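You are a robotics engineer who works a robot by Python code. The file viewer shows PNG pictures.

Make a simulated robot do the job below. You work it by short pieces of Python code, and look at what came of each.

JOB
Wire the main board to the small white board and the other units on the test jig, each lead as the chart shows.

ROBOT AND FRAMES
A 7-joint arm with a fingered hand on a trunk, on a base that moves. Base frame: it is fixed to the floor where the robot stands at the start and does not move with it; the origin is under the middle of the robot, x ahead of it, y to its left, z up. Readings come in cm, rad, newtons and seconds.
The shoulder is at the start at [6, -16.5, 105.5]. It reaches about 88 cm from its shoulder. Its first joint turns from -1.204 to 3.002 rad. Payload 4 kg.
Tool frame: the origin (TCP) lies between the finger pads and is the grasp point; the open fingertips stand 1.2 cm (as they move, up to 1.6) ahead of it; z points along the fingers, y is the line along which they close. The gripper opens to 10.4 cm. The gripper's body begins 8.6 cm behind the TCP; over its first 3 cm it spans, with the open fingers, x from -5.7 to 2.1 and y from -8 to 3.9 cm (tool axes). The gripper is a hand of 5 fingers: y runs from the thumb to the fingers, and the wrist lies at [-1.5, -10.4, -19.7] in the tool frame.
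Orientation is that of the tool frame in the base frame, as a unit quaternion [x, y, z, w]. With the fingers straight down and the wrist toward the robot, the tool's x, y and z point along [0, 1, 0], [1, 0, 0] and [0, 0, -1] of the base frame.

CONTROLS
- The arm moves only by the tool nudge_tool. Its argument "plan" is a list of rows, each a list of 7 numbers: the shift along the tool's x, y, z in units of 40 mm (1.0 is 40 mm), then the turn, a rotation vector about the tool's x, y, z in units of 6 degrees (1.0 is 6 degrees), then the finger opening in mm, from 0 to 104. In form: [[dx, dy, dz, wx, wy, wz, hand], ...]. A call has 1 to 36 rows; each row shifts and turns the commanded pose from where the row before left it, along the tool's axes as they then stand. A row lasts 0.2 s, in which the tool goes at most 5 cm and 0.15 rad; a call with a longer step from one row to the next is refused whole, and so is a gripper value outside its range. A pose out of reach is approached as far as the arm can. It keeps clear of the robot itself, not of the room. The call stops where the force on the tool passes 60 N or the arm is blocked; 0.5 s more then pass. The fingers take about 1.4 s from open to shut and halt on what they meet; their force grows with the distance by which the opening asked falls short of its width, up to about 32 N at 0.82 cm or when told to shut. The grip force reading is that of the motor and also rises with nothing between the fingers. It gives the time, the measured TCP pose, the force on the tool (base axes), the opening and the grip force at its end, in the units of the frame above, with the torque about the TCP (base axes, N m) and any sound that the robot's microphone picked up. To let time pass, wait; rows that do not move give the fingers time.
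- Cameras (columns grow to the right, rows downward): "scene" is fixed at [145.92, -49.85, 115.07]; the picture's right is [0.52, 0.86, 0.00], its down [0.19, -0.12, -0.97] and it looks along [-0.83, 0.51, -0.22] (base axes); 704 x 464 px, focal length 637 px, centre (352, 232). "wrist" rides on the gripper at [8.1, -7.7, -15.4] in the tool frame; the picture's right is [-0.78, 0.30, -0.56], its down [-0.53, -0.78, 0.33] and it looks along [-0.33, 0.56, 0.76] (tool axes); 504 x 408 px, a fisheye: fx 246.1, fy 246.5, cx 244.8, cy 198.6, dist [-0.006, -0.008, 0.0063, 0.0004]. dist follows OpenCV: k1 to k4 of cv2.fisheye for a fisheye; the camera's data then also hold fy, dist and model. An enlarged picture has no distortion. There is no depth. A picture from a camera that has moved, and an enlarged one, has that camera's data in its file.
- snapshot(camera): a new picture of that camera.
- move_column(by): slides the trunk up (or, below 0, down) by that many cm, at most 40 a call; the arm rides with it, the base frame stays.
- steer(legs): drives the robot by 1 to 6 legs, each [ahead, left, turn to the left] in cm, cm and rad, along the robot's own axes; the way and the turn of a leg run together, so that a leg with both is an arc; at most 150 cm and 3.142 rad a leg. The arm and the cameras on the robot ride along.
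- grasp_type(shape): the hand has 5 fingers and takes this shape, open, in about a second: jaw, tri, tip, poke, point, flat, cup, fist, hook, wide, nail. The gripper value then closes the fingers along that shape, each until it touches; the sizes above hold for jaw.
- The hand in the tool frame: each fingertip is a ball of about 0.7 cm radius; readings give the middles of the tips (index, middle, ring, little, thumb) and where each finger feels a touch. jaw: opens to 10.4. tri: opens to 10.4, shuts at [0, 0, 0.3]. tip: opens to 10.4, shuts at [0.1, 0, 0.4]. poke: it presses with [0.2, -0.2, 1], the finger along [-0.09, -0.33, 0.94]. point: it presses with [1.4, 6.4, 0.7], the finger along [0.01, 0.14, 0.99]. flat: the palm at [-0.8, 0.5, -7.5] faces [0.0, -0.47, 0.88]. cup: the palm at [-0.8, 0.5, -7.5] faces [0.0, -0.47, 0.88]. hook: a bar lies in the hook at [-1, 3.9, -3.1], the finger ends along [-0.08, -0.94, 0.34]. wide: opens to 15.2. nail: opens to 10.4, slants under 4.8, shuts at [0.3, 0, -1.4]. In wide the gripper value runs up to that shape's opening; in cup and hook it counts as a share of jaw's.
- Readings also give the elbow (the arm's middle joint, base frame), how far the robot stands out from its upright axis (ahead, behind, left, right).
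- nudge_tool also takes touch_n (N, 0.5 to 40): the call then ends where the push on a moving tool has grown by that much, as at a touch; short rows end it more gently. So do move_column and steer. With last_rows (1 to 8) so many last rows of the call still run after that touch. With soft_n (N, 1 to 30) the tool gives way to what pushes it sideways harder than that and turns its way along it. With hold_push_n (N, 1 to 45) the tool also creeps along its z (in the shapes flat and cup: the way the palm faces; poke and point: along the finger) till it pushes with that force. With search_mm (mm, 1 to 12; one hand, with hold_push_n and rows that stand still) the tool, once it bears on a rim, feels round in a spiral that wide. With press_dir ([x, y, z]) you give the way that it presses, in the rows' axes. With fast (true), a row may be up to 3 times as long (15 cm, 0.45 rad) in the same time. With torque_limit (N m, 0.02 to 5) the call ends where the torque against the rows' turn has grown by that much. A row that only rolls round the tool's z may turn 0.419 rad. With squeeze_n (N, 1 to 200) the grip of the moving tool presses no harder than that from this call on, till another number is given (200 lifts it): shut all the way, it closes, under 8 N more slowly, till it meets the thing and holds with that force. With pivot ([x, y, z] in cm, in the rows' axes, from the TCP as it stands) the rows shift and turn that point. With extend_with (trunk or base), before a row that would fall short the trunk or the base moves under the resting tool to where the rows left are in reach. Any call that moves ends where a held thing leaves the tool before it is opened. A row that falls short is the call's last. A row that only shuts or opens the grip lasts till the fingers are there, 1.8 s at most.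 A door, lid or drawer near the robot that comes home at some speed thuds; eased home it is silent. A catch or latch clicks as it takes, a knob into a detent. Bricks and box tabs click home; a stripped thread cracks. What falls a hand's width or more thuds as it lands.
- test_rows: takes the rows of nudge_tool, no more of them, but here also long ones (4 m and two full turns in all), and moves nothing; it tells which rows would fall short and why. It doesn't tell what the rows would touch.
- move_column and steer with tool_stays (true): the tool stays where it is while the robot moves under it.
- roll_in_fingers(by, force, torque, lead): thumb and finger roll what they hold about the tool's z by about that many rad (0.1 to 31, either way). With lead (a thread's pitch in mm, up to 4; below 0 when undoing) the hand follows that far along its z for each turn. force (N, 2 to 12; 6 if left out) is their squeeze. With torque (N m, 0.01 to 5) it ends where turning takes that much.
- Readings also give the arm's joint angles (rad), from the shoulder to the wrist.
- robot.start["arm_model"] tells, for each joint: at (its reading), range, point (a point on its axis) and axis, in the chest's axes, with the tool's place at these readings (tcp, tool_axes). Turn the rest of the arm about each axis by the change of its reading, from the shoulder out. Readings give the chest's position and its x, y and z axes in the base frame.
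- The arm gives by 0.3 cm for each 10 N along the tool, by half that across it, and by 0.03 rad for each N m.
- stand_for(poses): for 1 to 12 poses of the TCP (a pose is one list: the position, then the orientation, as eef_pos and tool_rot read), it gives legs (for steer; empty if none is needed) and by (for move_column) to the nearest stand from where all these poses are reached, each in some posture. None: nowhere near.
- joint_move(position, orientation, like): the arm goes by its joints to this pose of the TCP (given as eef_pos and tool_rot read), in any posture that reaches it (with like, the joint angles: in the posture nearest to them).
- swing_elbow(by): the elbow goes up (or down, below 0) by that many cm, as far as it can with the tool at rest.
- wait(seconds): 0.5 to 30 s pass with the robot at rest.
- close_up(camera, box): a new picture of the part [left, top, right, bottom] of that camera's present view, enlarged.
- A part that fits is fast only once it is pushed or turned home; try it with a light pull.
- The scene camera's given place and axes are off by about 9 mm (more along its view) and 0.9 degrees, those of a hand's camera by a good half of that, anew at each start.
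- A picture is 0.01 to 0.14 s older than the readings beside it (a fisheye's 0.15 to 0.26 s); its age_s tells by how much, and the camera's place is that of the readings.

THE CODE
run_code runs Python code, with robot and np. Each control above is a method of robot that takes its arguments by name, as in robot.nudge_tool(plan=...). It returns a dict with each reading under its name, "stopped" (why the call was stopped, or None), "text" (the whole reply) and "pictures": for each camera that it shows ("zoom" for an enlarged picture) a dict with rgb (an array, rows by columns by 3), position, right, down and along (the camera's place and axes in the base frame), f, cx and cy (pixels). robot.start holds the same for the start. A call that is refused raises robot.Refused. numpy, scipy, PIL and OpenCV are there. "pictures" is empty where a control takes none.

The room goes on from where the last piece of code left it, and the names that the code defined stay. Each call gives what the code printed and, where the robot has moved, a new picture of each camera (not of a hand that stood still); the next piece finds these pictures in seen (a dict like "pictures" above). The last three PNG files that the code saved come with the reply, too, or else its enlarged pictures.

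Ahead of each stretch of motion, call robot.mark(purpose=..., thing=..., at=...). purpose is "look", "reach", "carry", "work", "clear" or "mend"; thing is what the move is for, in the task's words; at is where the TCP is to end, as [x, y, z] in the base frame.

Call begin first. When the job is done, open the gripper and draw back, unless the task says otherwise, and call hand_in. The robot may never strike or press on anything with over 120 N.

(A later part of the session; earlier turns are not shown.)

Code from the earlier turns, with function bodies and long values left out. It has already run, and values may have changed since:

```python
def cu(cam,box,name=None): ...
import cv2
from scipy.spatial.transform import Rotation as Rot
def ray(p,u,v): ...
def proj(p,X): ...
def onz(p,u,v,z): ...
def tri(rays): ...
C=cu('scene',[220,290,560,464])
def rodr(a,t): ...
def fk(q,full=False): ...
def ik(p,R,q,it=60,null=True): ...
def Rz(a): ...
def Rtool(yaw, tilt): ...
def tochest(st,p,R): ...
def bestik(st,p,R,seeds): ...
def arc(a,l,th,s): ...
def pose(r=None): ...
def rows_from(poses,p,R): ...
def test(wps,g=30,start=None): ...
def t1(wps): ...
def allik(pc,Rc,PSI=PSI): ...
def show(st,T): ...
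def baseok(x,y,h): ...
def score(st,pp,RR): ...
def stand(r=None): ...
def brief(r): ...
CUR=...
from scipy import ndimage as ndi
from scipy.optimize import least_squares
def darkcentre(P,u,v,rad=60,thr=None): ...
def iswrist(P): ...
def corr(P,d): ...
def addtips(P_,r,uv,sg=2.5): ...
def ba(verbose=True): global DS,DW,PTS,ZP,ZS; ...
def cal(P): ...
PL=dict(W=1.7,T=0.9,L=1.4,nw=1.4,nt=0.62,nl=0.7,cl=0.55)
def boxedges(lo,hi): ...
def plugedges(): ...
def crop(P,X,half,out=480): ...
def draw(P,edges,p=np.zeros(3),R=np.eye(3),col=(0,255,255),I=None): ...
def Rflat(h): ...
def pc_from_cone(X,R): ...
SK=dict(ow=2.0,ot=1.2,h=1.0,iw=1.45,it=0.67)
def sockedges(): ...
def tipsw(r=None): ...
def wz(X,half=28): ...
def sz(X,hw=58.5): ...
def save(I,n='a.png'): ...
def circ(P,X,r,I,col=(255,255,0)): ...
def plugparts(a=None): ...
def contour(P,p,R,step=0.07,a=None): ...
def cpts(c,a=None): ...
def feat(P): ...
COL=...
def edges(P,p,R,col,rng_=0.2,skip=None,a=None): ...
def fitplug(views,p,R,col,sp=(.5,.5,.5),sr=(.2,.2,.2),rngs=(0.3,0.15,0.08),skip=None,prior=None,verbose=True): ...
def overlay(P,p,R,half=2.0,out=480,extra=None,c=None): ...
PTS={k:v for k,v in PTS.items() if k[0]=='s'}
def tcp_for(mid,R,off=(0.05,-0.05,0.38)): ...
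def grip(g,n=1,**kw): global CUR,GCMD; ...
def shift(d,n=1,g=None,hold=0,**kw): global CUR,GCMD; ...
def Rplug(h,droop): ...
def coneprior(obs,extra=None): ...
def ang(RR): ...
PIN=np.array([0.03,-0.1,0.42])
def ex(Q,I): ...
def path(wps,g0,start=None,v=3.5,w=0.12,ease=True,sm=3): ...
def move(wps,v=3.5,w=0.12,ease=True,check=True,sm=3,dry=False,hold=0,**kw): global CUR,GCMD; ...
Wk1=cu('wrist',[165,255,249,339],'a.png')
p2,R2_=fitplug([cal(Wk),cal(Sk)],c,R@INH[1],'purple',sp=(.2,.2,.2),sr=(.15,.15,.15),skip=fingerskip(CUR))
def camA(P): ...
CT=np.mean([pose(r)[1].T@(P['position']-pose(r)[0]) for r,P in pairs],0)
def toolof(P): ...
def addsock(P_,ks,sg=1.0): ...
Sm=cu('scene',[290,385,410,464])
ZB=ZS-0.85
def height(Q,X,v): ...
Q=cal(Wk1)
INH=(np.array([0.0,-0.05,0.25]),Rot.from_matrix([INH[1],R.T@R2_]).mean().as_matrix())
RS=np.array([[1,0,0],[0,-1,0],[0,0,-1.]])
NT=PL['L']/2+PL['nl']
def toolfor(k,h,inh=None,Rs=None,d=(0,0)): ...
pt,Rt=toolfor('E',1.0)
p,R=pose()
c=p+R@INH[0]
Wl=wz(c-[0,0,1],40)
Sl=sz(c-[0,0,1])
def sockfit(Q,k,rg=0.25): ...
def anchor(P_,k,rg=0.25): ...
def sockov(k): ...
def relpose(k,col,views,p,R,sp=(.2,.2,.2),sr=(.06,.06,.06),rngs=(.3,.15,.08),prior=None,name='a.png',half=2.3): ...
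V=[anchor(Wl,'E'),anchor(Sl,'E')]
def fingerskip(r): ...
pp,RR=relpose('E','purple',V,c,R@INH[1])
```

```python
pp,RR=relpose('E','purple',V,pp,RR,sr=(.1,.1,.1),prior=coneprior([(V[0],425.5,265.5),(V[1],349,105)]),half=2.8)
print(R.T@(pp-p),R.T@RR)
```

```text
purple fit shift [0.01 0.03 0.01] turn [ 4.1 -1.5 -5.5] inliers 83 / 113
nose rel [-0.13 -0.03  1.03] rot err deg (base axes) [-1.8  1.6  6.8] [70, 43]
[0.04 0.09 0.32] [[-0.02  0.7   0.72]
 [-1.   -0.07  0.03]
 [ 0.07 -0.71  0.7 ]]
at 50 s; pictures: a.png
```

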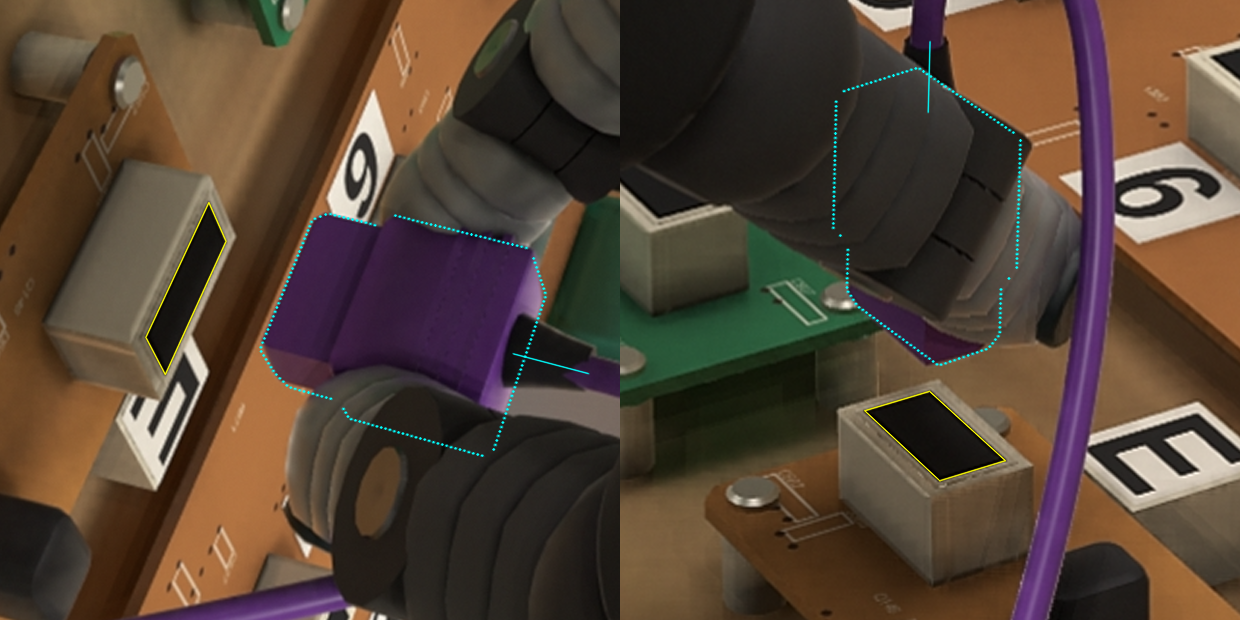

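```python
def creases(P,p,R):
    a=PL;cam=R.T@(P['position']-p);out=[];b=0.02
    hb=np.array([a['W']/2-b,a['T']/2-b,a['L']/2-b])
    def hit(x):
        d=cam-x;t1=(-hb-x)/d;t2=(hb-x)/d;return np.minimum(t1,t2).max()<np.maximum(t1,t2).min() and np.maximum(t1,t2).min()>1e-3
    v=cam/np.linalg.norm(cam);s=np.sign(v)
    for k in range(3):
        i,j=[m for m in range(3) if m!=k]
        if abs(v[i])<0.12 or abs(v[j])<0.12:continue
        for t in np.arange(-hb[k]+.12,hb[k]-.1,0.08):
            x=np.zeros(3);x[i]=s[i]*hb[i];x[j]=s[j]*hb[j];x[k]=t
            if k==2 and t<0.05:continue
            out.append((x,np.eye(3)[k]))
    if abs(v[0])>.12 and abs(v[1])>.12:
        for z in np.arange(a['L']/2+.05,a['L']/2+a['nl']-a['tl'],0.04):
            x=np.array([s[0]*a['nw']/2,s[1]*a['nt']/2,z])
            if not hit(x):out.append((x,np.eye(3)[2]))
    return np.array([o[0] for o in out]).reshape(-1,3),np.array([o[1] for o in out]).reshape(-1,3)
def refD(F,col):
    ref=np.array(COL[col],float)+6;rf=np.r_[ref/ref.sum()*4,np.log(ref.sum())*0.35]
    wl=1.0 if col in('white','black') else 0.6 if col=='grey' else 0.25
    return np.sqrt(((F-rf)[...,:3]**2).sum(-1)+(wl*(F-rf)[...,3])**2)
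def samp(F,xy):return np.stack([ndi.map_coordinates(F[...,i],[xy[...,1],xy[...,0]],order=1,mode='nearest') for i in range(4)],-1)
def alledges(P,p,R,col,rg,skip):
    c,e,N,sc=edges(P,p,R,col,rg,skip);F=feat(P)
    M=cpts(c) if len(c) else np.zeros((0,3))
    if len(c):
        ok=refD(samp(F,e-N*0.05*sc),col)<0.5;M,e,N=M[ok],e[ok],N[ok]
    if rg<=0.16:
        Mc,Dc=creases(P,p,R)
        if len(Mc):
            q=proj(P,p+Mc@R.T);d=proj(P,p+(Mc+Dc*.1)@R.T)-q;d/=np.linalg.norm(d,axis=1)[:,None];n=np.c_[d[:,1],-d[:,0]]
            s=np.linspace(-1,1,41)*(rg+.04)*sc;k=4
            pr=sum(samp(F,q[:,None]+s[None,:,None]*n[:,None]+d[:,None]*o) for o in(-2,0,2))/3
            g=np.linalg.norm(pr[:,2*k:]-pr[:,:-2*k],axis=-1);ss=s[k:-k];g2=g*np.exp(-.5*(ss/ss[-1])**2);j=g2.argmax(1);D=refD(pr,col)
            ar=np.arange(len(j));ok=(g.max(1)>0.05)&(D[ar,j]<0.5)&(D[ar,j+2*k]<0.5)&(j>0)&(j<len(ss)-1)
            if skip is not None:ok&=~skip(P,q,Mc)
            M=np.vstack([M,Mc[ok]]);e=np.vstack([e,(q+ss[j][:,None]*n)[ok]]);N=np.vstack([N,n[ok]])
    return P,M,e,N,sc
def fitplug(views,p,R,col,sp=(.5,.5,.5),sr=(.2,.2,.2),rngs=(0.3,0.15,0.08),skip=None,prior=None,verbose=True):
    p0,R0=np.array(p,float),R.copy();x=np.zeros(6)
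    def ps(x):return p0+R0@x[:3],R0@Rot.from_rotvec(x[3:]).as_matrix()
    for rg in rngs:
        E=[alledges(P,*ps(x),col,rg,skip) for P in views];E=[e for e in E if len(e[1])]
        def f(x):
            p,R=ps(x);r=[((proj(P,p+M@R.T)-e)*N).sum(1)/sc/0.02 for P,M,e,N,sc in E]
            r=np.concatenate(r);r=np.sign(r)*np.sqrt(np.log1p(r*r))*0.6
            return np.r_[r,x[:3]/sp,x[3:]/sr,prior(p,R) if prior else []]
        s=least_squares(f,x);x=s.x
    n=sum(len(e[1]) for e in E);inl=int((np.abs(s.fun[:n])<0.6).sum())
    if verbose:print(col,'fit shift',x[:3],'turn',np.degrees(x[3:]).round(1),'inliers',inl,'/',n)
    fitplug.E=E;return ps(x)
def overlay(P,p,R,half=2.0,out=480,extra=None,c=None):
    Q=crop(P,p if c is None else c,half,out);I=Q['rgb'].copy();cc,sc=contour(Q,p,R,0.06)
    for x in proj(Q,p+np.vstack([cpts(cc),creases(Q,p,R)[0]])@R.T):cv2.circle(I,(int(x[0]*16),int(x[1]*16)),10,(0,255,255),-1,cv2.LINE_AA,4)
    draw(Q,plugedges()[-1:],p,R,I=I)
    if extra:extra(Q,I)
    return I
pp,RR=relpose('E','purple',V,c,R@INH[1],sr=(.07,.07,.07),rngs=(.3,.15,.1,.07),prior=coneprior([(V[0],425.5,265.5),(V[1],349,105)]),half=2.6)
print(R.T@(pp-p),R.T@RR)
```

```text
purple fit shift [-0.11  0.03  0.06] turn [-2.3 -1.2 -1.2] inliers 69 / 81
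nose rel [-0.09 -0.09  1.05] rot err deg (base axes) [-2.2  1.2  1.2] [56, 25]
[0.06 0.06 0.27] [[ 0.04  0.69  0.72]
 [-1.    0.03  0.03]
 [-0.   -0.72  0.69]]
at 50 s; pictures: a.png
```

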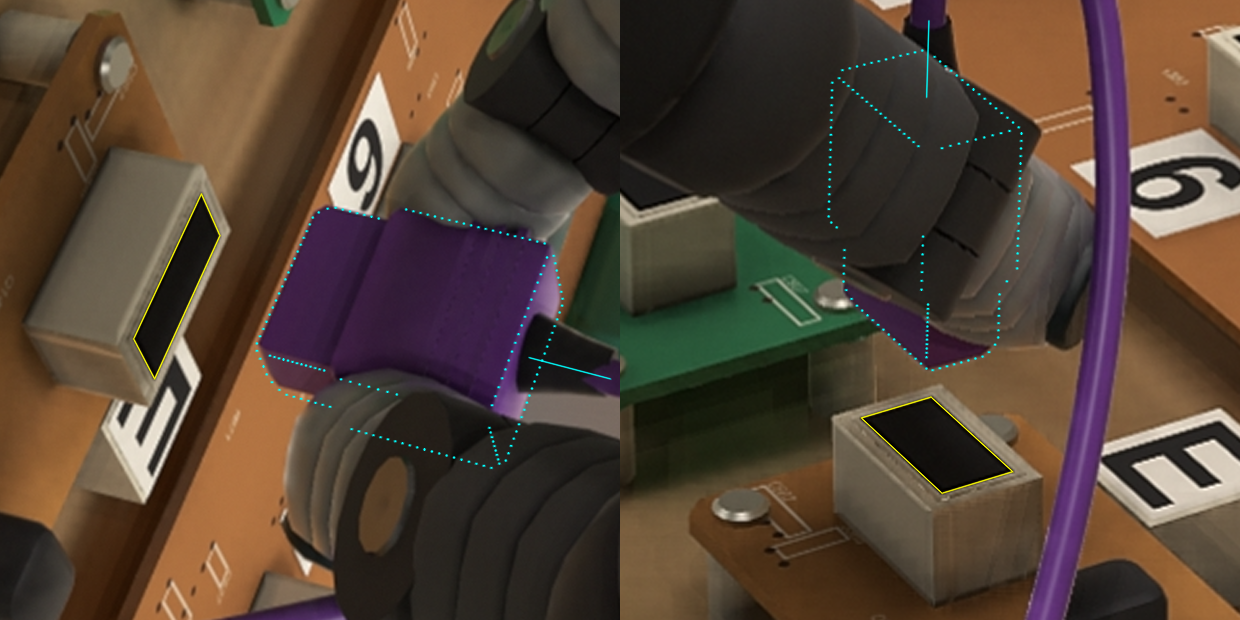

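```python
def aim(k,pp,RR,h,v=0.4,rot=True,hold=2,d=(0,0),**kw):
    p,R=pose();Rs=RS if RR[0,0]>0 else RS@Rz(np.pi)
    dR=Rs@RR.T if rot else np.eye(3);nose=pp+RR[:,2]*NT;tgt=PTS['s'+k]+[d[0],d[1],h]
    move([(tgt+dR@(p-nose),dR@R,0)],v=v,ease=False,check=False,hold=hold,**kw)
    return tgt-(dR@RR)[:,2]*NT,dR@RR
def look(k,col,pp,RR,scene=True,**kw):
    global V,Wl,Sl
    c=(pp+PTS['s'+k])/2;Wl=wz(c,40);V=[anchor(Wl,k)]
    if scene:Sl=sz(c);V.append(anchor(Sl,k))
    return relpose(k,col,V,pp,RR,**kw)
pp,RR=aim('E',pp,RR,0.3)
pp,RR=look('E','purple',pp,RR,sr=(.02,.02,.02),rngs=(.15,.1,.07),half=1.9)
```

```text
t 51.1 pos [91.6, -20.83, 82.85] rot [0.667, -0.633, -0.273, -0.282] F [0.2, 0.1, 0.1] T [0.0, -0.02, 0.03] gap 0.85 grip 20.0 stopped None
    ['mean force: [-0.23, -0.05, 0.06]', 'touch: [[0.11, 0.77, 0.33], -, -, -, [0.09, -0.79, 0.32]]', "joints allow a turn about the tool's z of: [0.524, -0.524]"]
  socket E shift cm [-0.06  0.  ] edges [10  9 10 10]
  socket E shift cm [-0.01  0.  ] edges [10 10  6  3]
purple fit shift [0.   0.01 0.03] turn [-0.7  0.3 -0.1] inliers 56 / 69
nose rel [ 0.01 -0.03  0.27] rot err deg (base axes) [-0.7 -0.3  0.1] [58, 11]
at 51 s; pictures: scene, wrist, a.png
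```

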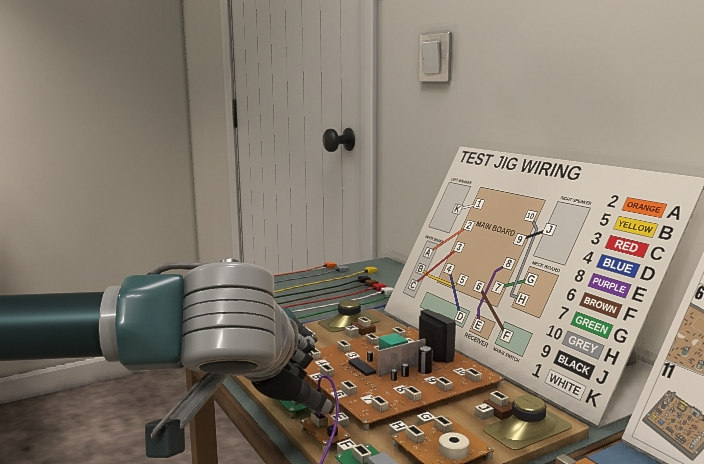

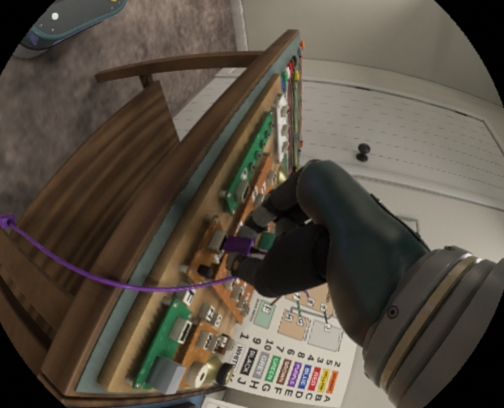

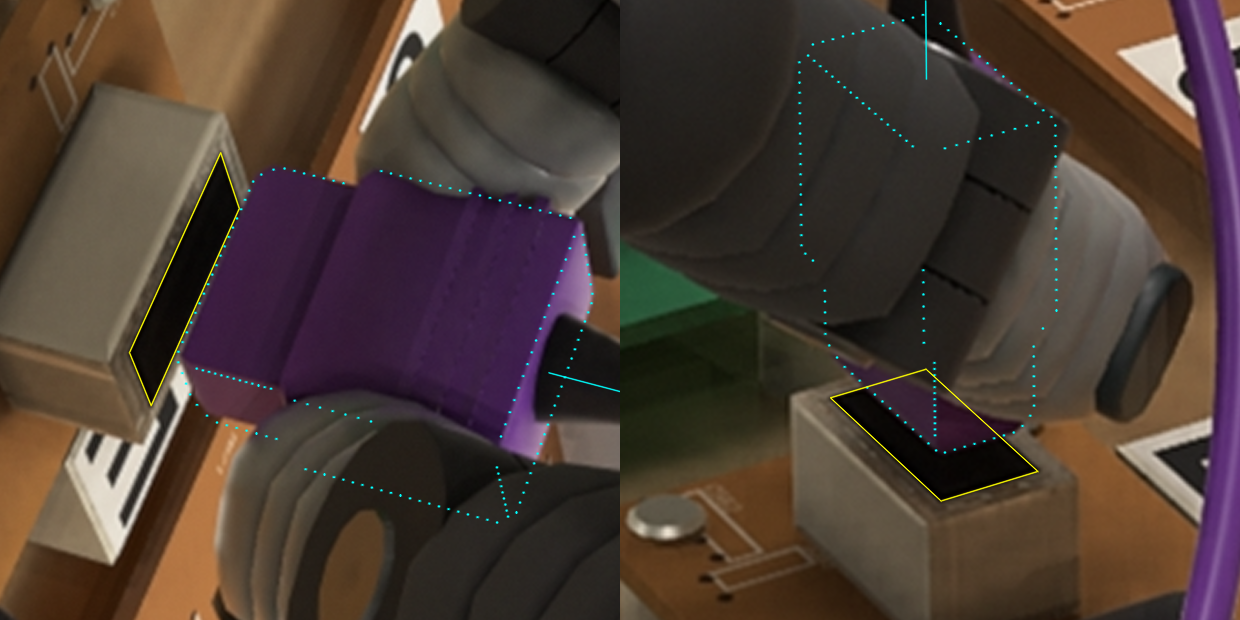

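```python
robot.mark(purpose='work',thing='purple plug into socket E',at=(pose()[0]-[0,0,1]).tolist())
z0=pose()[0][2]
shift([0,0.02,-1.2],10,touch_n=6)
dz=pose()[0][2]-z0;print(dz)
pp,RR=look('E','purple',pp+[0,0,dz],RR,sr=(.03,.03,.03),rngs=(.2,.1,.07),half=1.9)
```

```text
t 53.3 pos [91.65, -21.02, 82.39] rot [0.667, -0.633, -0.273, -0.282] F [0.7, 0.3, 1.2] T [0.0, 0.01, 0.0] gap 0.85 grip 19.8 stopped stopped in row 8: the force on the tool changed by as much as was asked; the commanded pose now lies on the row's line, as far along as the tool got
    ['touch: [[0.06, 0.81, 0.41], -, -, -, [0.04, -0.77, 0.28]]', "joints allow a turn about the tool's z of: [0.349, -0.524]", "stopped in row 8: the force on the tool changed by as much as was asked; the commanded pose now lies on the row's line, as far along as the tool got"]
-0.45999999999999375
  socket E shift cm [0.1  0.05] edges [10  0  0  0]
  socket E shift cm [-0.02  0.02] edges [3 0 0 0]
purple fit shift [ 0.01  0.09 -0.23] turn [2.6 0.2 0.1] inliers 37 / 51
nose rel [ 0.03 -0.05  0.04] rot err deg (base axes) [ 1.9 -0.5  0. ] [40, 11]
at 53 s; pictures: scene, wrist, a.png
```

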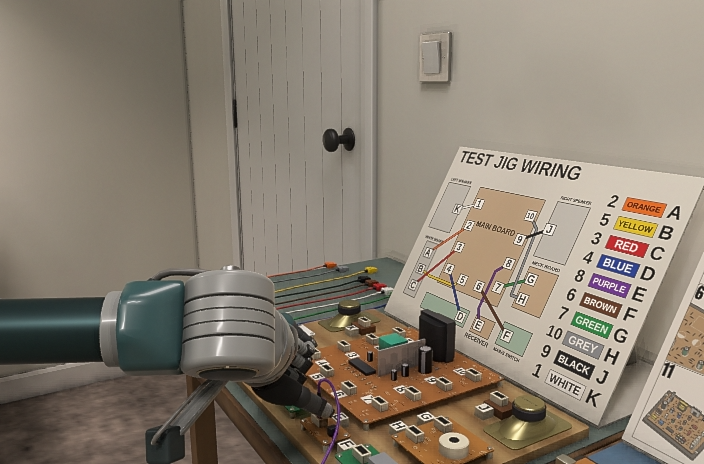

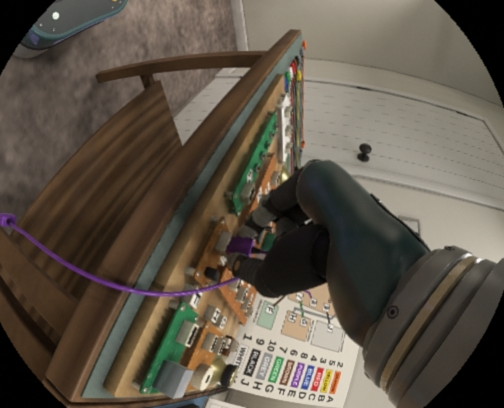

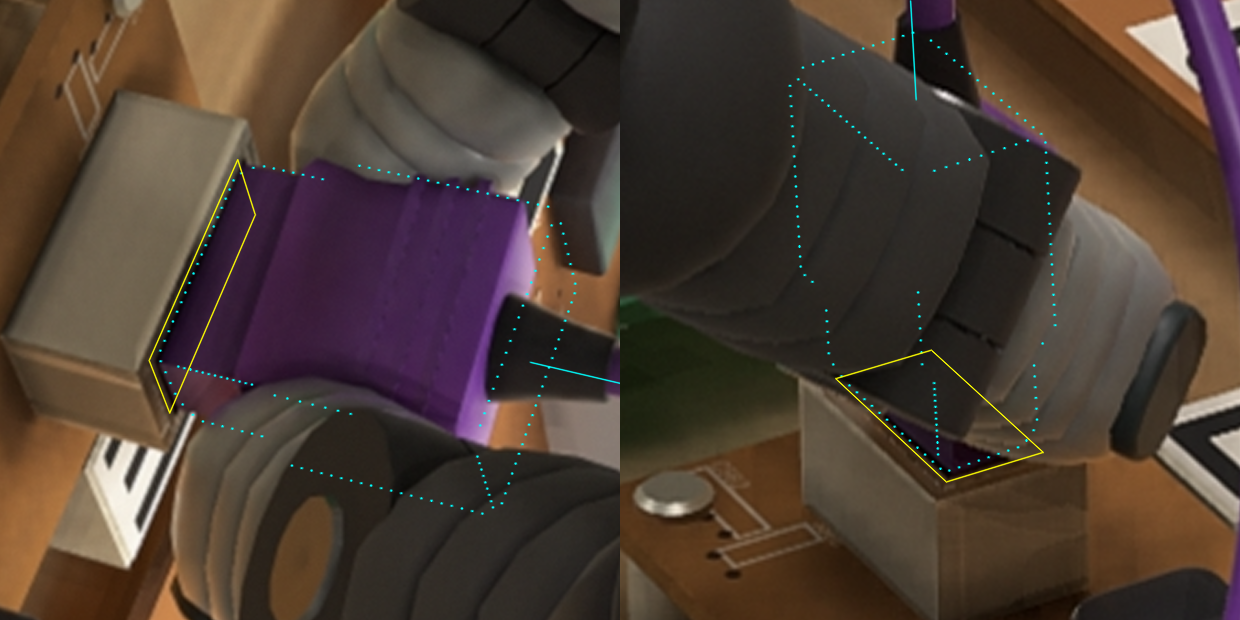

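```python
z1=pose()[0][2]
shift([0,0.0,-1.0],10,touch_n=15)
print(pose()[0][2]-z0)
Wl=wz(PTS['sE']+[0,0,.6],34);Sl=sz(PTS['sE']+[0,0,.6]);save(Wl['rgb'],'a.png');save(Sl['rgb'],'b.png')
```

```text
t 55.5 pos [91.58, -20.98, 81.9] rot [0.666, -0.633, -0.275, -0.284] F [-0.8, -1.5, 9.4] T [0.0, 0.02, 0.02] gap 0.85 grip 19.9 stopped None
    ['touch: [[0.08, 0.82, 0.34], -, -, -, [-0.02, -0.83, 0.28]]', "joints allow a turn about the tool's z of: [0.175, -0.349]", 'heard: snap']
-0.9499999999999886
at 56 s; pictures: scene, wrist, a.png, b.png
```

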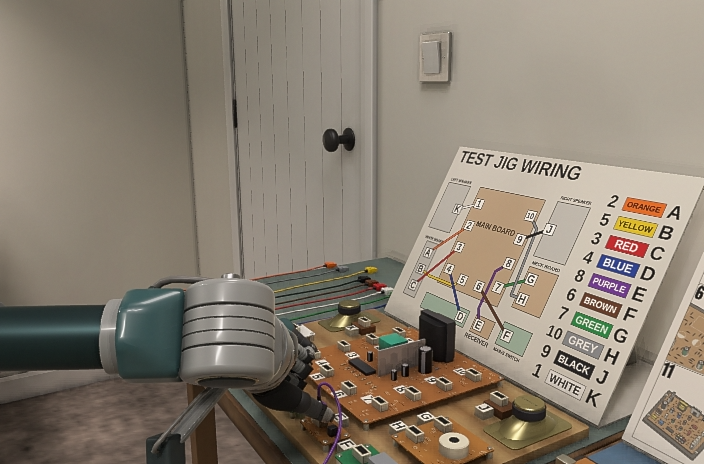

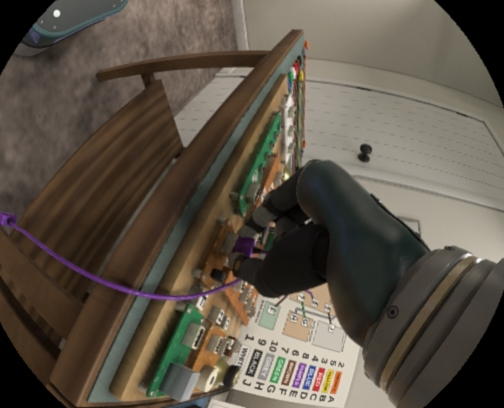

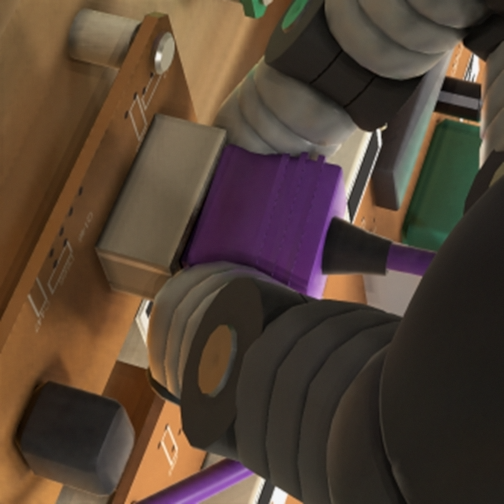

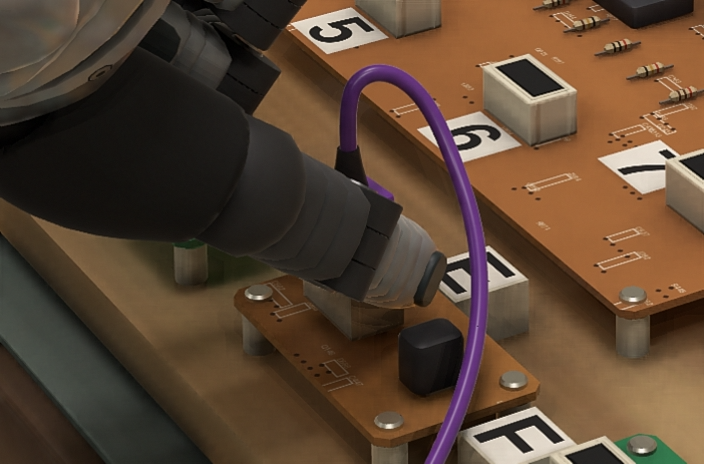

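```python
print(CUR['joint angles'],CUR['elbow'])
shift([0,0,0.6],6,hold=3)
Wl=wz(PTS['sE']+[0,0,.6],34);save(Wl['rgb'],'a.png')
Wm=cu('wrist',[0,195,56,251],'b.png')
```

```text
[2.747, 2.546, -2.555, 1.592, -1.492, 1.328, 0.642] [86.59, -61.91, 98.82]
t 57.9 pos [91.53, -20.92, 81.92] rot [0.667, -0.633, -0.272, -0.282] F [0.5, 1.8, 0.2] T [0.01, -0.01, 0.02] gap 0.8 grip 20.1 stopped None
    ['mean force: [0.8, 1.02, 0.64]', 'touch: [[0.06, 0.77, 0.38], -, -, -, [0.16, -0.83, 0.34]]', "joints allow a turn about the tool's z of: [0.349, -0.349]"]
at 58 s; pictures: scene, wrist, a.png, b.png
```

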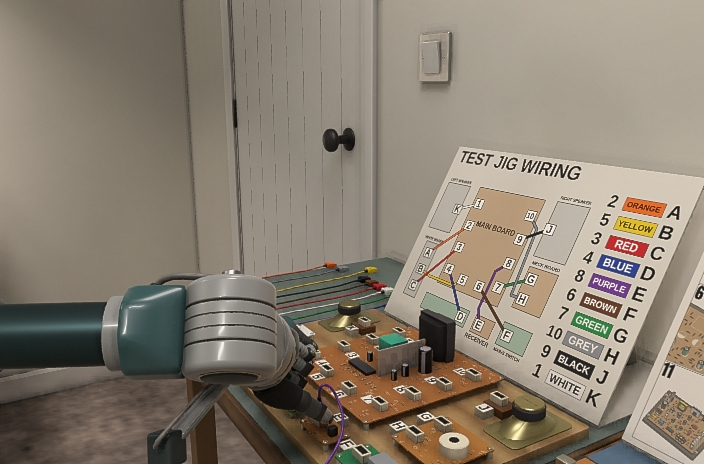

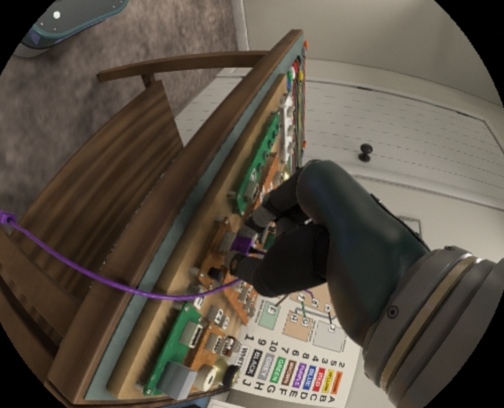

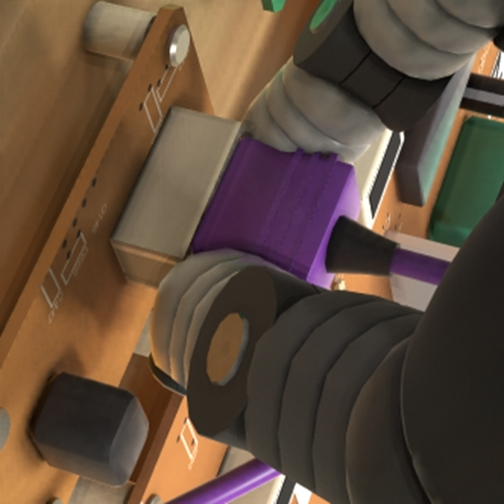

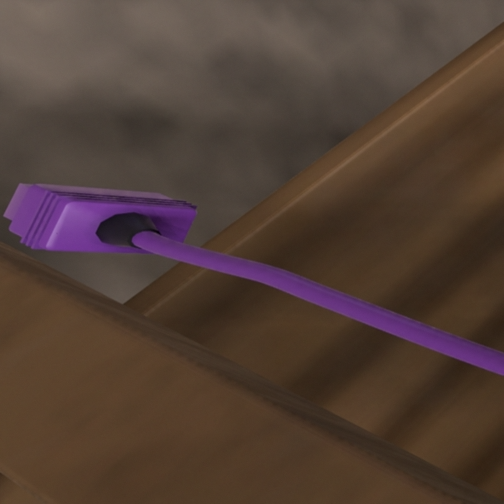

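```python
shift([0,0,0.22],2,hold=3)
Wl=wz(PTS['sE']+[0,0,.6],34);save(Wl['rgb'],'a.png')
o,d=ray(cal(Wm),100,220);print([(o+d*(y-o[1])/d[1]).round(1) for y in(-25.7,-26.5,-27.5)])
def show2(st,T,wb=1):
    print('stand',np.round(st,1))
    for k,(pp_,RR_) in T.items():
        a=allik(*tochest(st,pp_,RR_))
        if a is None:print('%6s'%k,'out');continue
        o,m,el=a;rows=[]
        for hi in(0,1):
            mm=np.where((o[:,wb,:,1]>np.pi/2)==hi,m[:,wb],-1).max(0);rows.append(''.join('.' if x<0 else str(min(9,int(x*10))) for x in mm[:19]))
        print('%6s'%k,*rows,sep=' | ')
T={'E':([91.6,-21,82],Rtool(180,45)),'out':([95,-33,82],Rtool(180,45)),'hang':([96,-26.5,58],Rtool(180,45)),'hang90':([96,-26.5,58],Rtool(90,45)),'8':([92.4,-9.2,82],Rtool(180,45)),'8y90':([92.4,-9.2,82],Rtool(90,45))}
st=stand()
for z in (125,112,100):show2(st[:3]+(z,),T)
```

```text
t 59.0 pos [91.52, -20.9, 81.96] rot [0.667, -0.634, -0.273, -0.281] F [1.2, 0.0, -2.9] T [-0.01, 0.0, 0.0] gap 0.8 grip 20.0 stopped None
    ['mean force: [0.69, 0.26, -2.68]', 'touch: [[0.23, 0.88, 0.35], -, -, -, [0.18, -0.78, 0.19]]', "joints allow a turn about the tool's z of: [0.349, -0.524]"]
[array([ 99.8, -25.7,  55.7]), array([ 99.8, -26.5,  57.7]), array([ 99.8, -27.5,  60.3])]
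stand [ 50.5 -58.8  90.3 125. ]
     E | 01245666543321..... | ..............310..
   out | ..012443210......11 | ........0000.002783
  hang out
hang90 | 1.24567765443210... | .........0.........
     8 | 234567899999940.... | ...................
  8y90 | 110................ | ...................
stand [ 50.5 -58.8  90.3 112. ]
     E | .012455420......111 | ....011122356665432
   out | ...023320.........1 | ......0012233444444
  hang | 123345676666679962. | ...................
hang90 | ...0.0222222100.... | ...........0.......
     8 | 01345689887........ | ...........16544321
  8y90 | 00........000...... | .............1110..
stand [ 50.5 -58.8  90.3 100. ]
     E | ..023542.........02 | ....123455554432110
   out | ...01320........... | ...0011112222221111
  hang | .01235543210....1.. | ......000....038620
hang90 | .......00000....... | ...................
     8 | .023467860.......00 | ........05876543210
  8y90 | 0......0123........ | ..........033320...
at 59 s; pictures: scene, wrist, a.png
```

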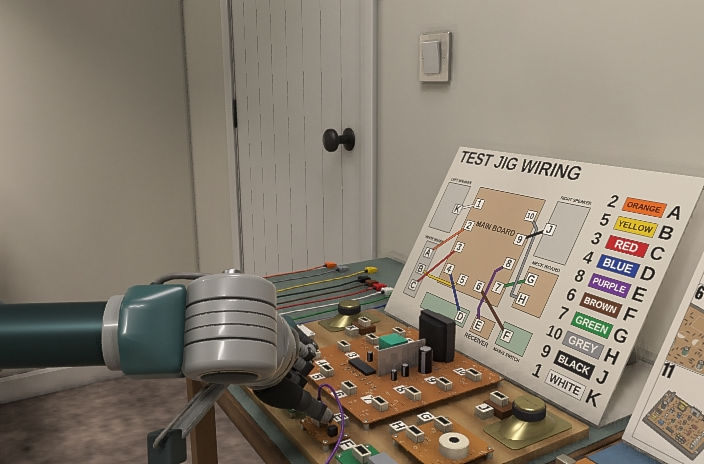

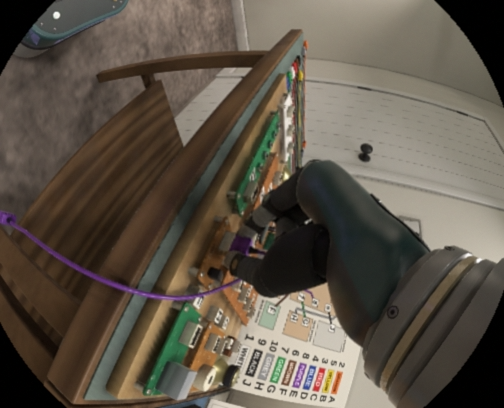

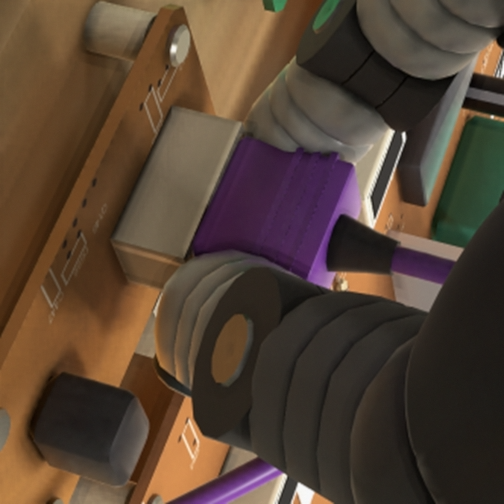

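```python
def fkw(q,st):
    p,R,ps,_=fk(q,True);Rb=Rz(np.radians(st[2]));o=np.array([st[0],st[1],st[3]]);return o+Rb@p,Rb@R,o+ps@Rb.T
def pick(st,p,R,hi,psi,wb=1):
    o,m,el=allik(*tochest(st,p,R),PSI=np.radians([psi]));i=[i for i in(0,1) if (o[i,wb,0,1]>np.pi/2)==hi][0];return o[i,wb,0],m[i,wb,0]
def jsim(st,qa,qb):
    out=[]
    for s in np.linspace(0,1,9):
        p,R,ps=fkw(qa+(qb-qa)*s,st);out.append(np.r_[p,p+R@CT,ps[3]])
    return np.array(out).round(0)
st=stand()
for z,pa,pb in [(110,[94,-34,86],[99,-37,70]),(105,[94,-38,86],[99,-40,72]),(110,[96,-42,86],[99,-42,72])]:
    s2=st[:3]+(z,);qa,ma=pick(s2,np.array(pa),Rtool(180,45),True,85);qb,mb=pick(s2,np.array(pb),Rtool(180,45),False,60)
    print(z,qa,round(ma,2),qb,round(mb,2));print(jsim(s2,qa,qb))
```

```text
110 [ 1.84  2.42 -1.9   2.   -0.87  1.23  0.73] 0.15 [-0.71  0.51  1.    1.58 -1.33  1.6   0.48] 0.4
[[ 94. -34.  86. 102. -51.  91.  91. -76. 103.]
 [ 98. -30.  92. 107. -44. 101.  96. -71. 111.]
 [ 96. -23.  95. 106. -35. 106.  99. -62. 114.]
 [ 90. -16.  95. 102. -25. 106. 101. -54. 113.]
 [ 84. -12.  92.  99. -20. 102. 101. -49. 107.]
 [ 81. -11.  89.  98. -18.  95.  99. -48.  99.]
 [ 84. -13.  83. 100. -23.  87.  96. -52.  92.]
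 [ 91. -21.  76. 104. -34.  79.  91. -60.  87.]
 [ 99. -37.  70. 107. -54.  75.  85. -71.  87.]]
105 [ 1.73  2.52 -1.71  2.05 -0.76  1.34  0.74] 0.05 [-0.82  0.5   1.18  1.72 -1.23  1.69  0.6 ] 0.32
[[ 94. -38.  86. 102. -55.  91.  89. -79. 100.]
 [ 96. -33.  91. 105. -47. 101.  94. -73. 109.]
 [ 93. -26.  94. 104. -36. 105.  99. -64. 112.]
 [ 87. -20.  93. 100. -27. 105. 101. -55. 110.]
 [ 81. -16.  91.  97. -22. 100. 101. -50. 103.]
 [ 79. -15.  88.  96. -21.  94.  99. -49.  95.]
 [ 83. -17.  83.  99. -26.  86.  96. -54.  87.]
 [ 90. -25.  77. 104. -38.  79.  91. -63.  83.]
 [ 99. -40.  72. 107. -57.  77.  85. -73.  85.]]
110 [ 1.81  2.59 -1.83  1.94 -0.84  1.43  0.58] -0.03 [-0.77  0.44  1.13  1.62 -1.31  1.71  0.46] 0.3
[[ 96. -42.  86. 104. -59.  91.  86. -80. 103.]
 [101. -37.  94. 110. -51. 104.  93. -75. 112.]
 [ 99. -28.  98. 109. -39. 110.  98. -66. 117.]
 [ 93. -20.  97. 105. -27. 110. 101. -56. 115.]
 [ 86. -15.  94. 101. -20. 105. 101. -50. 109.]
 [ 83. -14.  90.  99. -19.  97.  99. -49. 100.]
 [ 85. -16.  85. 101. -24.  88.  96. -53.  92.]
 [ 91. -25.  77. 105. -37.  80.  90. -62.  87.]
 [ 99. -42.  72. 107. -59.  77.  83. -73.  88.]]
at 59 s; pictures: none, as the robot has not moved
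```

```python
T={'out':([95,-33,84],Rtool(180,45)),'hang':([99.8,-26.5,58],Rtool(180,45)),'hang135':([99.8,-26.5,58],Rtool(135,45)),'hang90':([99.8,-26.5,58],Rtool(90,45)),'hang225':([99.8,-26.5,58],Rtool(215,45)),'8':([92.4,-9.2,82],Rtool(180,45)),'8y90':([92.4,-9.2,82],Rtool(90,45))}
for z in (95,88,80):show2(st[:3]+(z,),T)
Q=cal(Wm);X=o_=None
o,d=ray(Q,100,220);X=o+d*(-26.5-o[1])/d[1]
for nm,(u,v) in {'rear a':(66,201),'rear b':(197,206),'rear c':(180,254),'rear d':(45,250),'cone':(134,238)}.items():print(nm,onz(Q,u,v,58.5))
```

```text
stand [ 50.5 -58.8  90.3  95. ]
   out | ...0131............ | ...0122222111000...
  hang | ..013454320.....021 | ....001111112477753
hang135 | 3455554310.......22 | ........01112355554
hang90 | ................... | ...................
hang225 | ......01233455..... | ..............1100.
     8 | .01345684.......001 | ........3887543210.
  8y90 | 0......0232........ | ..........333310...
stand [ 50.5 -58.8  90.3  88. ]
   out | ...011............. | ...0133322100......
  hang | ..01234310.......13 | ...0012233456666554
hang135 | 233333320........02 | .......012333333333
hang90 | ................... | ...................
hang225 | ......01221....0000 | ......0000134555543
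     8 | .0123567........011 | .......0887643210..
  8y90 | 0......0121........ | .........134421....
stand [ 50.5 -58.8  90.3  80. ]
   out | ...01.............. | ...012332110.......
  hang | ...023420.........1 | ...0123344444444332
hang135 | 12333331..........0 | .....00112223322211
hang90 | ....00..0.......... | .....0..0000.......
hang225 | .......01.......122 | .......012334444443
     8 | ..123453.........01 | .......677653210...
  8y90 | ........011........ | ........0123310....
rear a [ 99.78 -27.44  58.5 ]
rear b [ 98.84 -25.93  58.5 ]
rear c [ 99.81 -25.33  58.5 ]
rear d [100.69 -26.91  58.5 ]
cone [ 99.88 -26.14  58.5 ]
at 59 s; pictures: none, as the robot has not moved
```

```python
def col(by,stay=False):
    global CUR
    CUR=robot.move_column(by=float(by),tool_stays=True) if stay else robot.move_column(by=float(by));brief(CUR);print('   q',CUR['joint angles'],'elbow',CUR['elbow'],'chest',CUR['chest position'])
p,R=pose();robot.mark(purpose='clear',thing='purple plug in socket E',at=[94,-31,88])
shift([0,0,-0.15],1,g=19)
grip(19,1)
p,R=pose()
move([(p-R[:,2]*2.5+[0,0,.5],R,24),([94,-31.5,88],Rtool(180,42),34)],v=2.0)
print(CUR['joint angles'])
```

```text
t 59.7 pos [91.54, -20.94, 81.94] rot [0.667, -0.633, -0.273, -0.282] F [-0.2, 0.7, -1.3] T [0.0, 0.0, 0.02] gap 1.13 grip 0.1 stopped None
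    ['touch: [[0.18, 0.79, 0.55], -, -, -, [0.19, -0.92, 0.27]]', "joints allow a turn about the tool's z of: [0.349, -0.349]"]
t 60.3 pos [91.53, -20.96, 81.93] rot [0.667, -0.633, -0.273, -0.282] F [-2.0, -0.6, 0.5] T [0.0, -0.02, -0.02] gap 2.24 grip 0.1 stopped None
    ['mean force: [-0.72, -0.19, 0.57]', 'touch: [-, -, -, -, [0.56, -2.34, 0.68]]', "joints allow a turn about the tool's z of: [0.349, -0.349]"]
t 63.2 pos [93.85, -31.56, 87.89] rot [-0.658, 0.662, 0.255, 0.254] F [0.0, 0.5, 0.0] T [-0.01, -0.01, -0.02] gap 3.52 grip 0.1 stopped None
    ["joints allow a turn about the tool's z of: [1.571, -2.443]"]
[2.117, 2.372, -2.32, 1.806, -1.063, 1.14, 0.62]
at 63 s; pictures: scene, wrist
```

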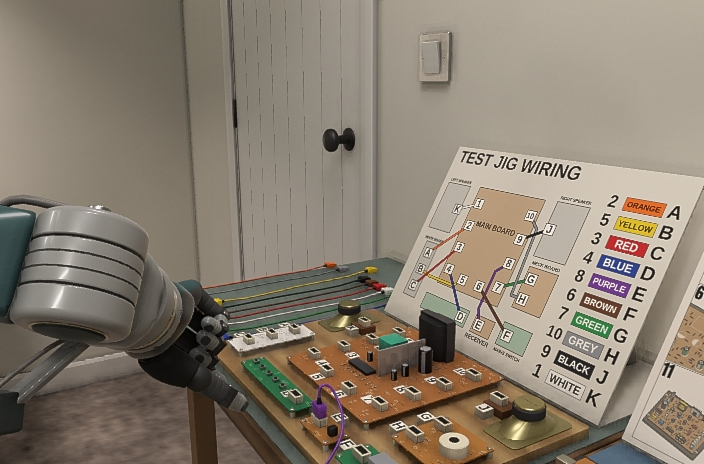

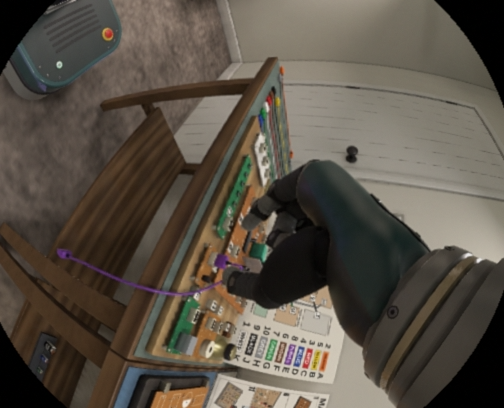

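```python
def blob(P,col,near=None,thr=0.35,minsize=40):
    D=refD(feat(P),col);m=ndi.binary_opening(D<thr,iterations=3);lab,n=ndi.label(m);best=None
    dt=ndi.distance_transform_edt(m);j=np.unravel_index(dt.argmax(),dt.shape);mm=ndi.binary_opening(lab==lab[j],iterations=max(1,int(dt.max()*0.45)));yy,xx=np.nonzero(mm);return xx.mean(),yy.mean()
Wn=cu('wrist',[40,228,96,284])
X,e=tri([ray(cal(Wm),*blob(Wm,'purple')),ray(cal(Wn),*blob(Wn,'purple'))]);print(X,e)
def Rhang(a):return Rz(np.radians(a))@RS
hp,hR=fitplug([cal(Wm),cal(Wn)],X,Rhang(-58),'purple',sp=(.4,.4,.4),sr=(.15,.15,.4),rngs=(.4,.3,.15,.1));print(hp,ang(hR),hR)
save(np.hstack([overlay(cal(Wm),hp,hR,4,500),overlay(cal(Wn),hp,hR,3,500)]))
```

```text
[ 99.75 -23.48  54.42] [np.float64(0.010298629517827226), np.float64(0.010298629517845078)]
purple fit shift [-0.56 -0.39  0.71] turn [-11.4   8.6   4.9] inliers 68 / 136
[ 99.78 -22.8   53.7 ] droop 75.7 head -62.0 roll 9.0 [[ 0.46 -0.88 -0.1 ]
 [-0.87 -0.43 -0.23]
 [ 0.16  0.19 -0.97]]
at 63 s; pictures: a.png
```

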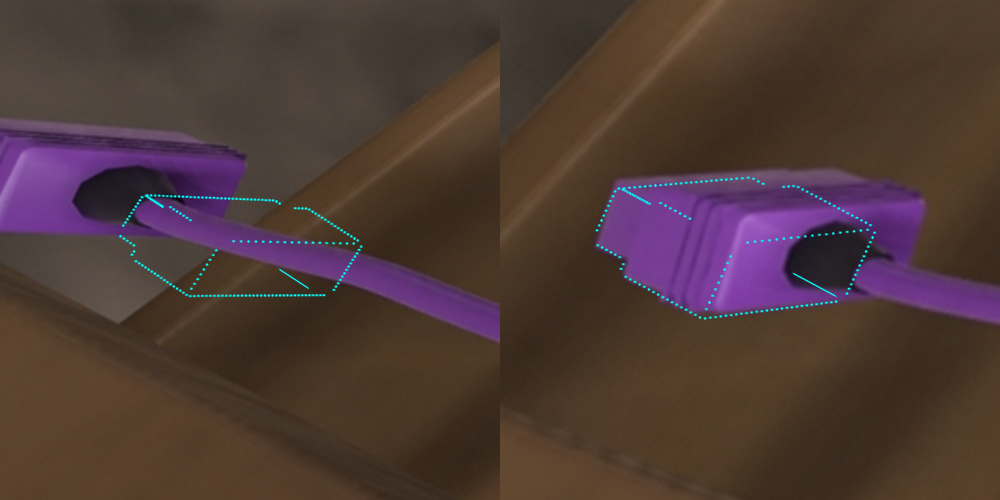

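```python
def multistart(views,col,cands,**kw):
    best=None
    for p,R in cands:
        try:a,b=fitplug(views,p,R,col,verbose=False,**kw)
        except Exception as e:continue
        n=sum(int((np.abs(((proj(P,a+M@b.T)-e)*N).sum(1))/sc<0.03).sum()) for P,M,e,N,sc in fitplug.E)
        if best is None or n>best[0]:best=(n,a,b)
    print('best inliers',best[0]);return best[1],best[2]
Q=cal(Wn);u,v=blob(Wn,'purple');print(u,v);o,d=ray(Q,u,v)
hp,hR=multistart([Q],'purple',[(o+d*(y-o[1])/d[1],Rhang(a)) for y in(-25.5,-27,-28.5) for a in(-45,-60,-75)],sp=(1,1,1),sr=(.1,.1,.3),rngs=(.5,.3,.15,.1));print(hp,ang(hR),hR)
save(overlay(Q,hp,hR,3,500))
```

```text
253.09668508287294 219.05586249232658
best inliers 87
[100.01 -28.01  62.12] droop 87.9 head -61.8 roll 1.4 [[ 0.47 -0.88 -0.01]
 [-0.88 -0.47 -0.03]
 [ 0.02  0.03 -1.  ]]
at 63 s; pictures: a.png
```

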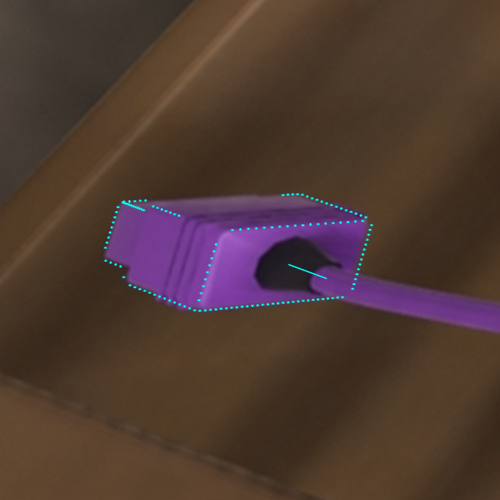

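```python
T={'out':([94,-31.5,88],Rtool(180,42)),'h118':([100,-28,62],Rtool(118,42)),'h208':([100,-28,62],Rtool(208,42)),'mid':([100,-31,75],Rtool(150,42)),'8':([92.4,-9.2,82],Rtool(180,42))}
st=stand()
for z in (105,98,90):show2(st[:3]+(z,),T)
print(CUR['elbow'])
```

```text
stand [ 50.6 -59.1  90.3 105. ]
   out | ...01320..........0 | ...0112222222221100
  h118 | 2344554321......2.. | ..............15520
  h208 | .....01234556660... | .....0.......0.....
   mid | .12354310.........0 | .......001223344443
     8 | .023467886........0 | ..........887654210
stand [ 50.6 -59.1  90.3  98. ]
   out | ...0131............ | ...0133322211100...
  h118 | 3333333210.......22 | ........01..1333333
  h208 | .....0123431...0... | .....000....1666421
   mid | .0134420........... | ......0011222222221
     8 | .01245677........00 | .........887654210.
stand [ 50.6 -59.1  90.3  90. ]
   out | ...011............. | ...0134332110......
  h118 | 222222210........02 | .......01200.122222
  h208 | ......0121......122 | ......0123455666544
   mid | ..12431............ | ..001111111111000..
     8 | ..123467........001 | ........887654210..
[91.12, -72.04, 111.41]
at 63 s; pictures: none, as the robot has not moved
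```

```python
for dz in (26,30,35,40):
  for yw in (118,128):
    Rg=Rtool(yw,42);g=hp+[0,0,dz]-Rg@PIN
    print(dz,yw,t1([([94,-31.5,g[2]+5],Rtool(180,42)),(g-Rg[:,2]*4,Rg),(g,Rg),([100,-31,72+dz],Rtool(150,42)),([97,-26,90+dz],Rtool(180,42))][:4]))
```

```text
26 118 every row is in reach
26 128 every row is in reach
30 118 every row is in reach
30 128 every row is in reach
35 118 every row is in reach
35 128 every row is in reach
40 118 every row is in reach
40 128 every row is in reach
at 63 s; pictures: scene, wrist
```

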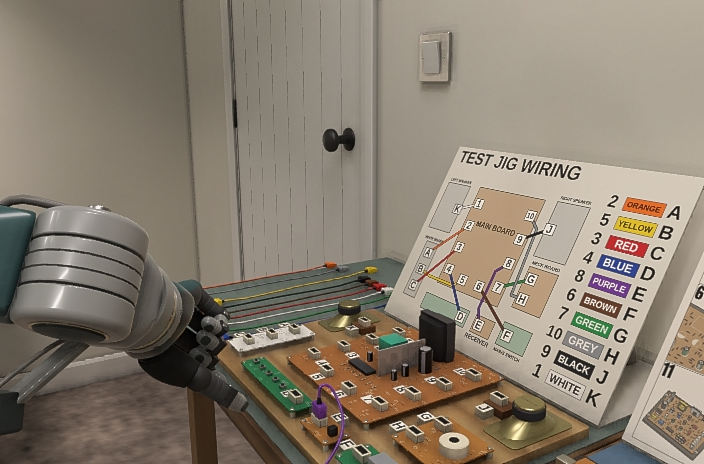

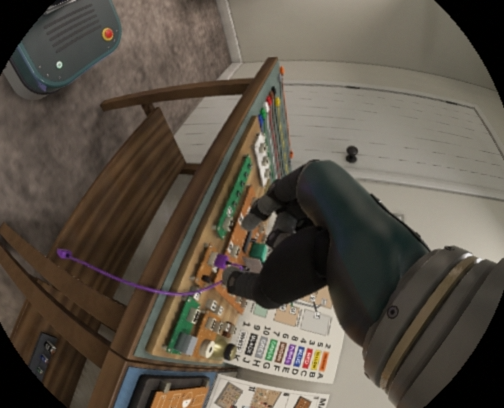

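```python
dz=24;Rg=Rtool(118,42);g=hp-Rg@PIN;up=np.array([0,0,dz])
s=t1([(g-Rg[:,2]*4+up,Rg),(g+up,Rg),(np.array([101,-31,74])+up,Rtool(150,42)),(np.array([100,-28,88])+up,Rtool(180,42)),(np.array([92.4,-9.2,90])+up,Rtool(180,42)),(np.array([92.4,-9.2,82])+up,Rtool(180,42))]);print(s)
if s.startswith('every'):
    robot.mark(purpose='reach',thing='purple lead, free plug',at=g.tolist())
    col(-dz)
    move([(g-Rg[:,2]*4,Rg,30)],v=2.5)
    print(CUR['joint angles'])
    Wo=wz(hp,34);Q=cal(Wo);u,v=blob(Wo,'purple');o,d=ray(Q,u,v)
    X,e=tri([(o,d),ray(cal(Wn),*proj(cal(Wn),hp)[0])]);print(X,e)
    hp2,hR2=multistart([Q],'purple',[(o+d*((hp-o)@d+s_),hR) for s_ in(-.7,0,.7)],sp=(.7,.7,.7),sr=(.1,.1,.2),rngs=(.4,.2,.1,.07));print(hp2,ang(hR2))
    save(overlay(Q,hp2,hR2,3,600))
```

```text
every row is in reach
t 66.7 pos [93.85, -31.46, 64.0] rot [-0.658, 0.662, 0.255, 0.254] F [0.0, -0.6, 0.0] T [-0.01, 0.02, -0.02] gap 3.52 grip 0.0 stopped None
   q [2.107, 2.367, -2.321, 1.805, -1.052, 1.133, 0.613] elbow [91.3, -72.06, 88.23] chest [50.61, -59.01, 101.18]
t 69.2 pos [97.34, -29.55, 65.37] rot [-0.225, 0.906, 0.088, 0.348] F [0.3, 0.4, 0.6] T [-0.01, 0.05, -0.04] gap 2.99 grip 0.0 stopped None
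    ["joints allow a turn about the tool's z of: [1.745, -1.571]"]
[1.122, 1.988, -2.089, 2.225, -0.658, -0.529, 1.169]
[100.02 -27.64  61.38] [np.float64(0.10455220839584098), np.float64(0.10455220839583124)]
best inliers 113
[ 99.82 -27.96  61.82] droop 87.8 head -64.2 roll 2.1
at 69 s; pictures: scene, wrist, a.png
```

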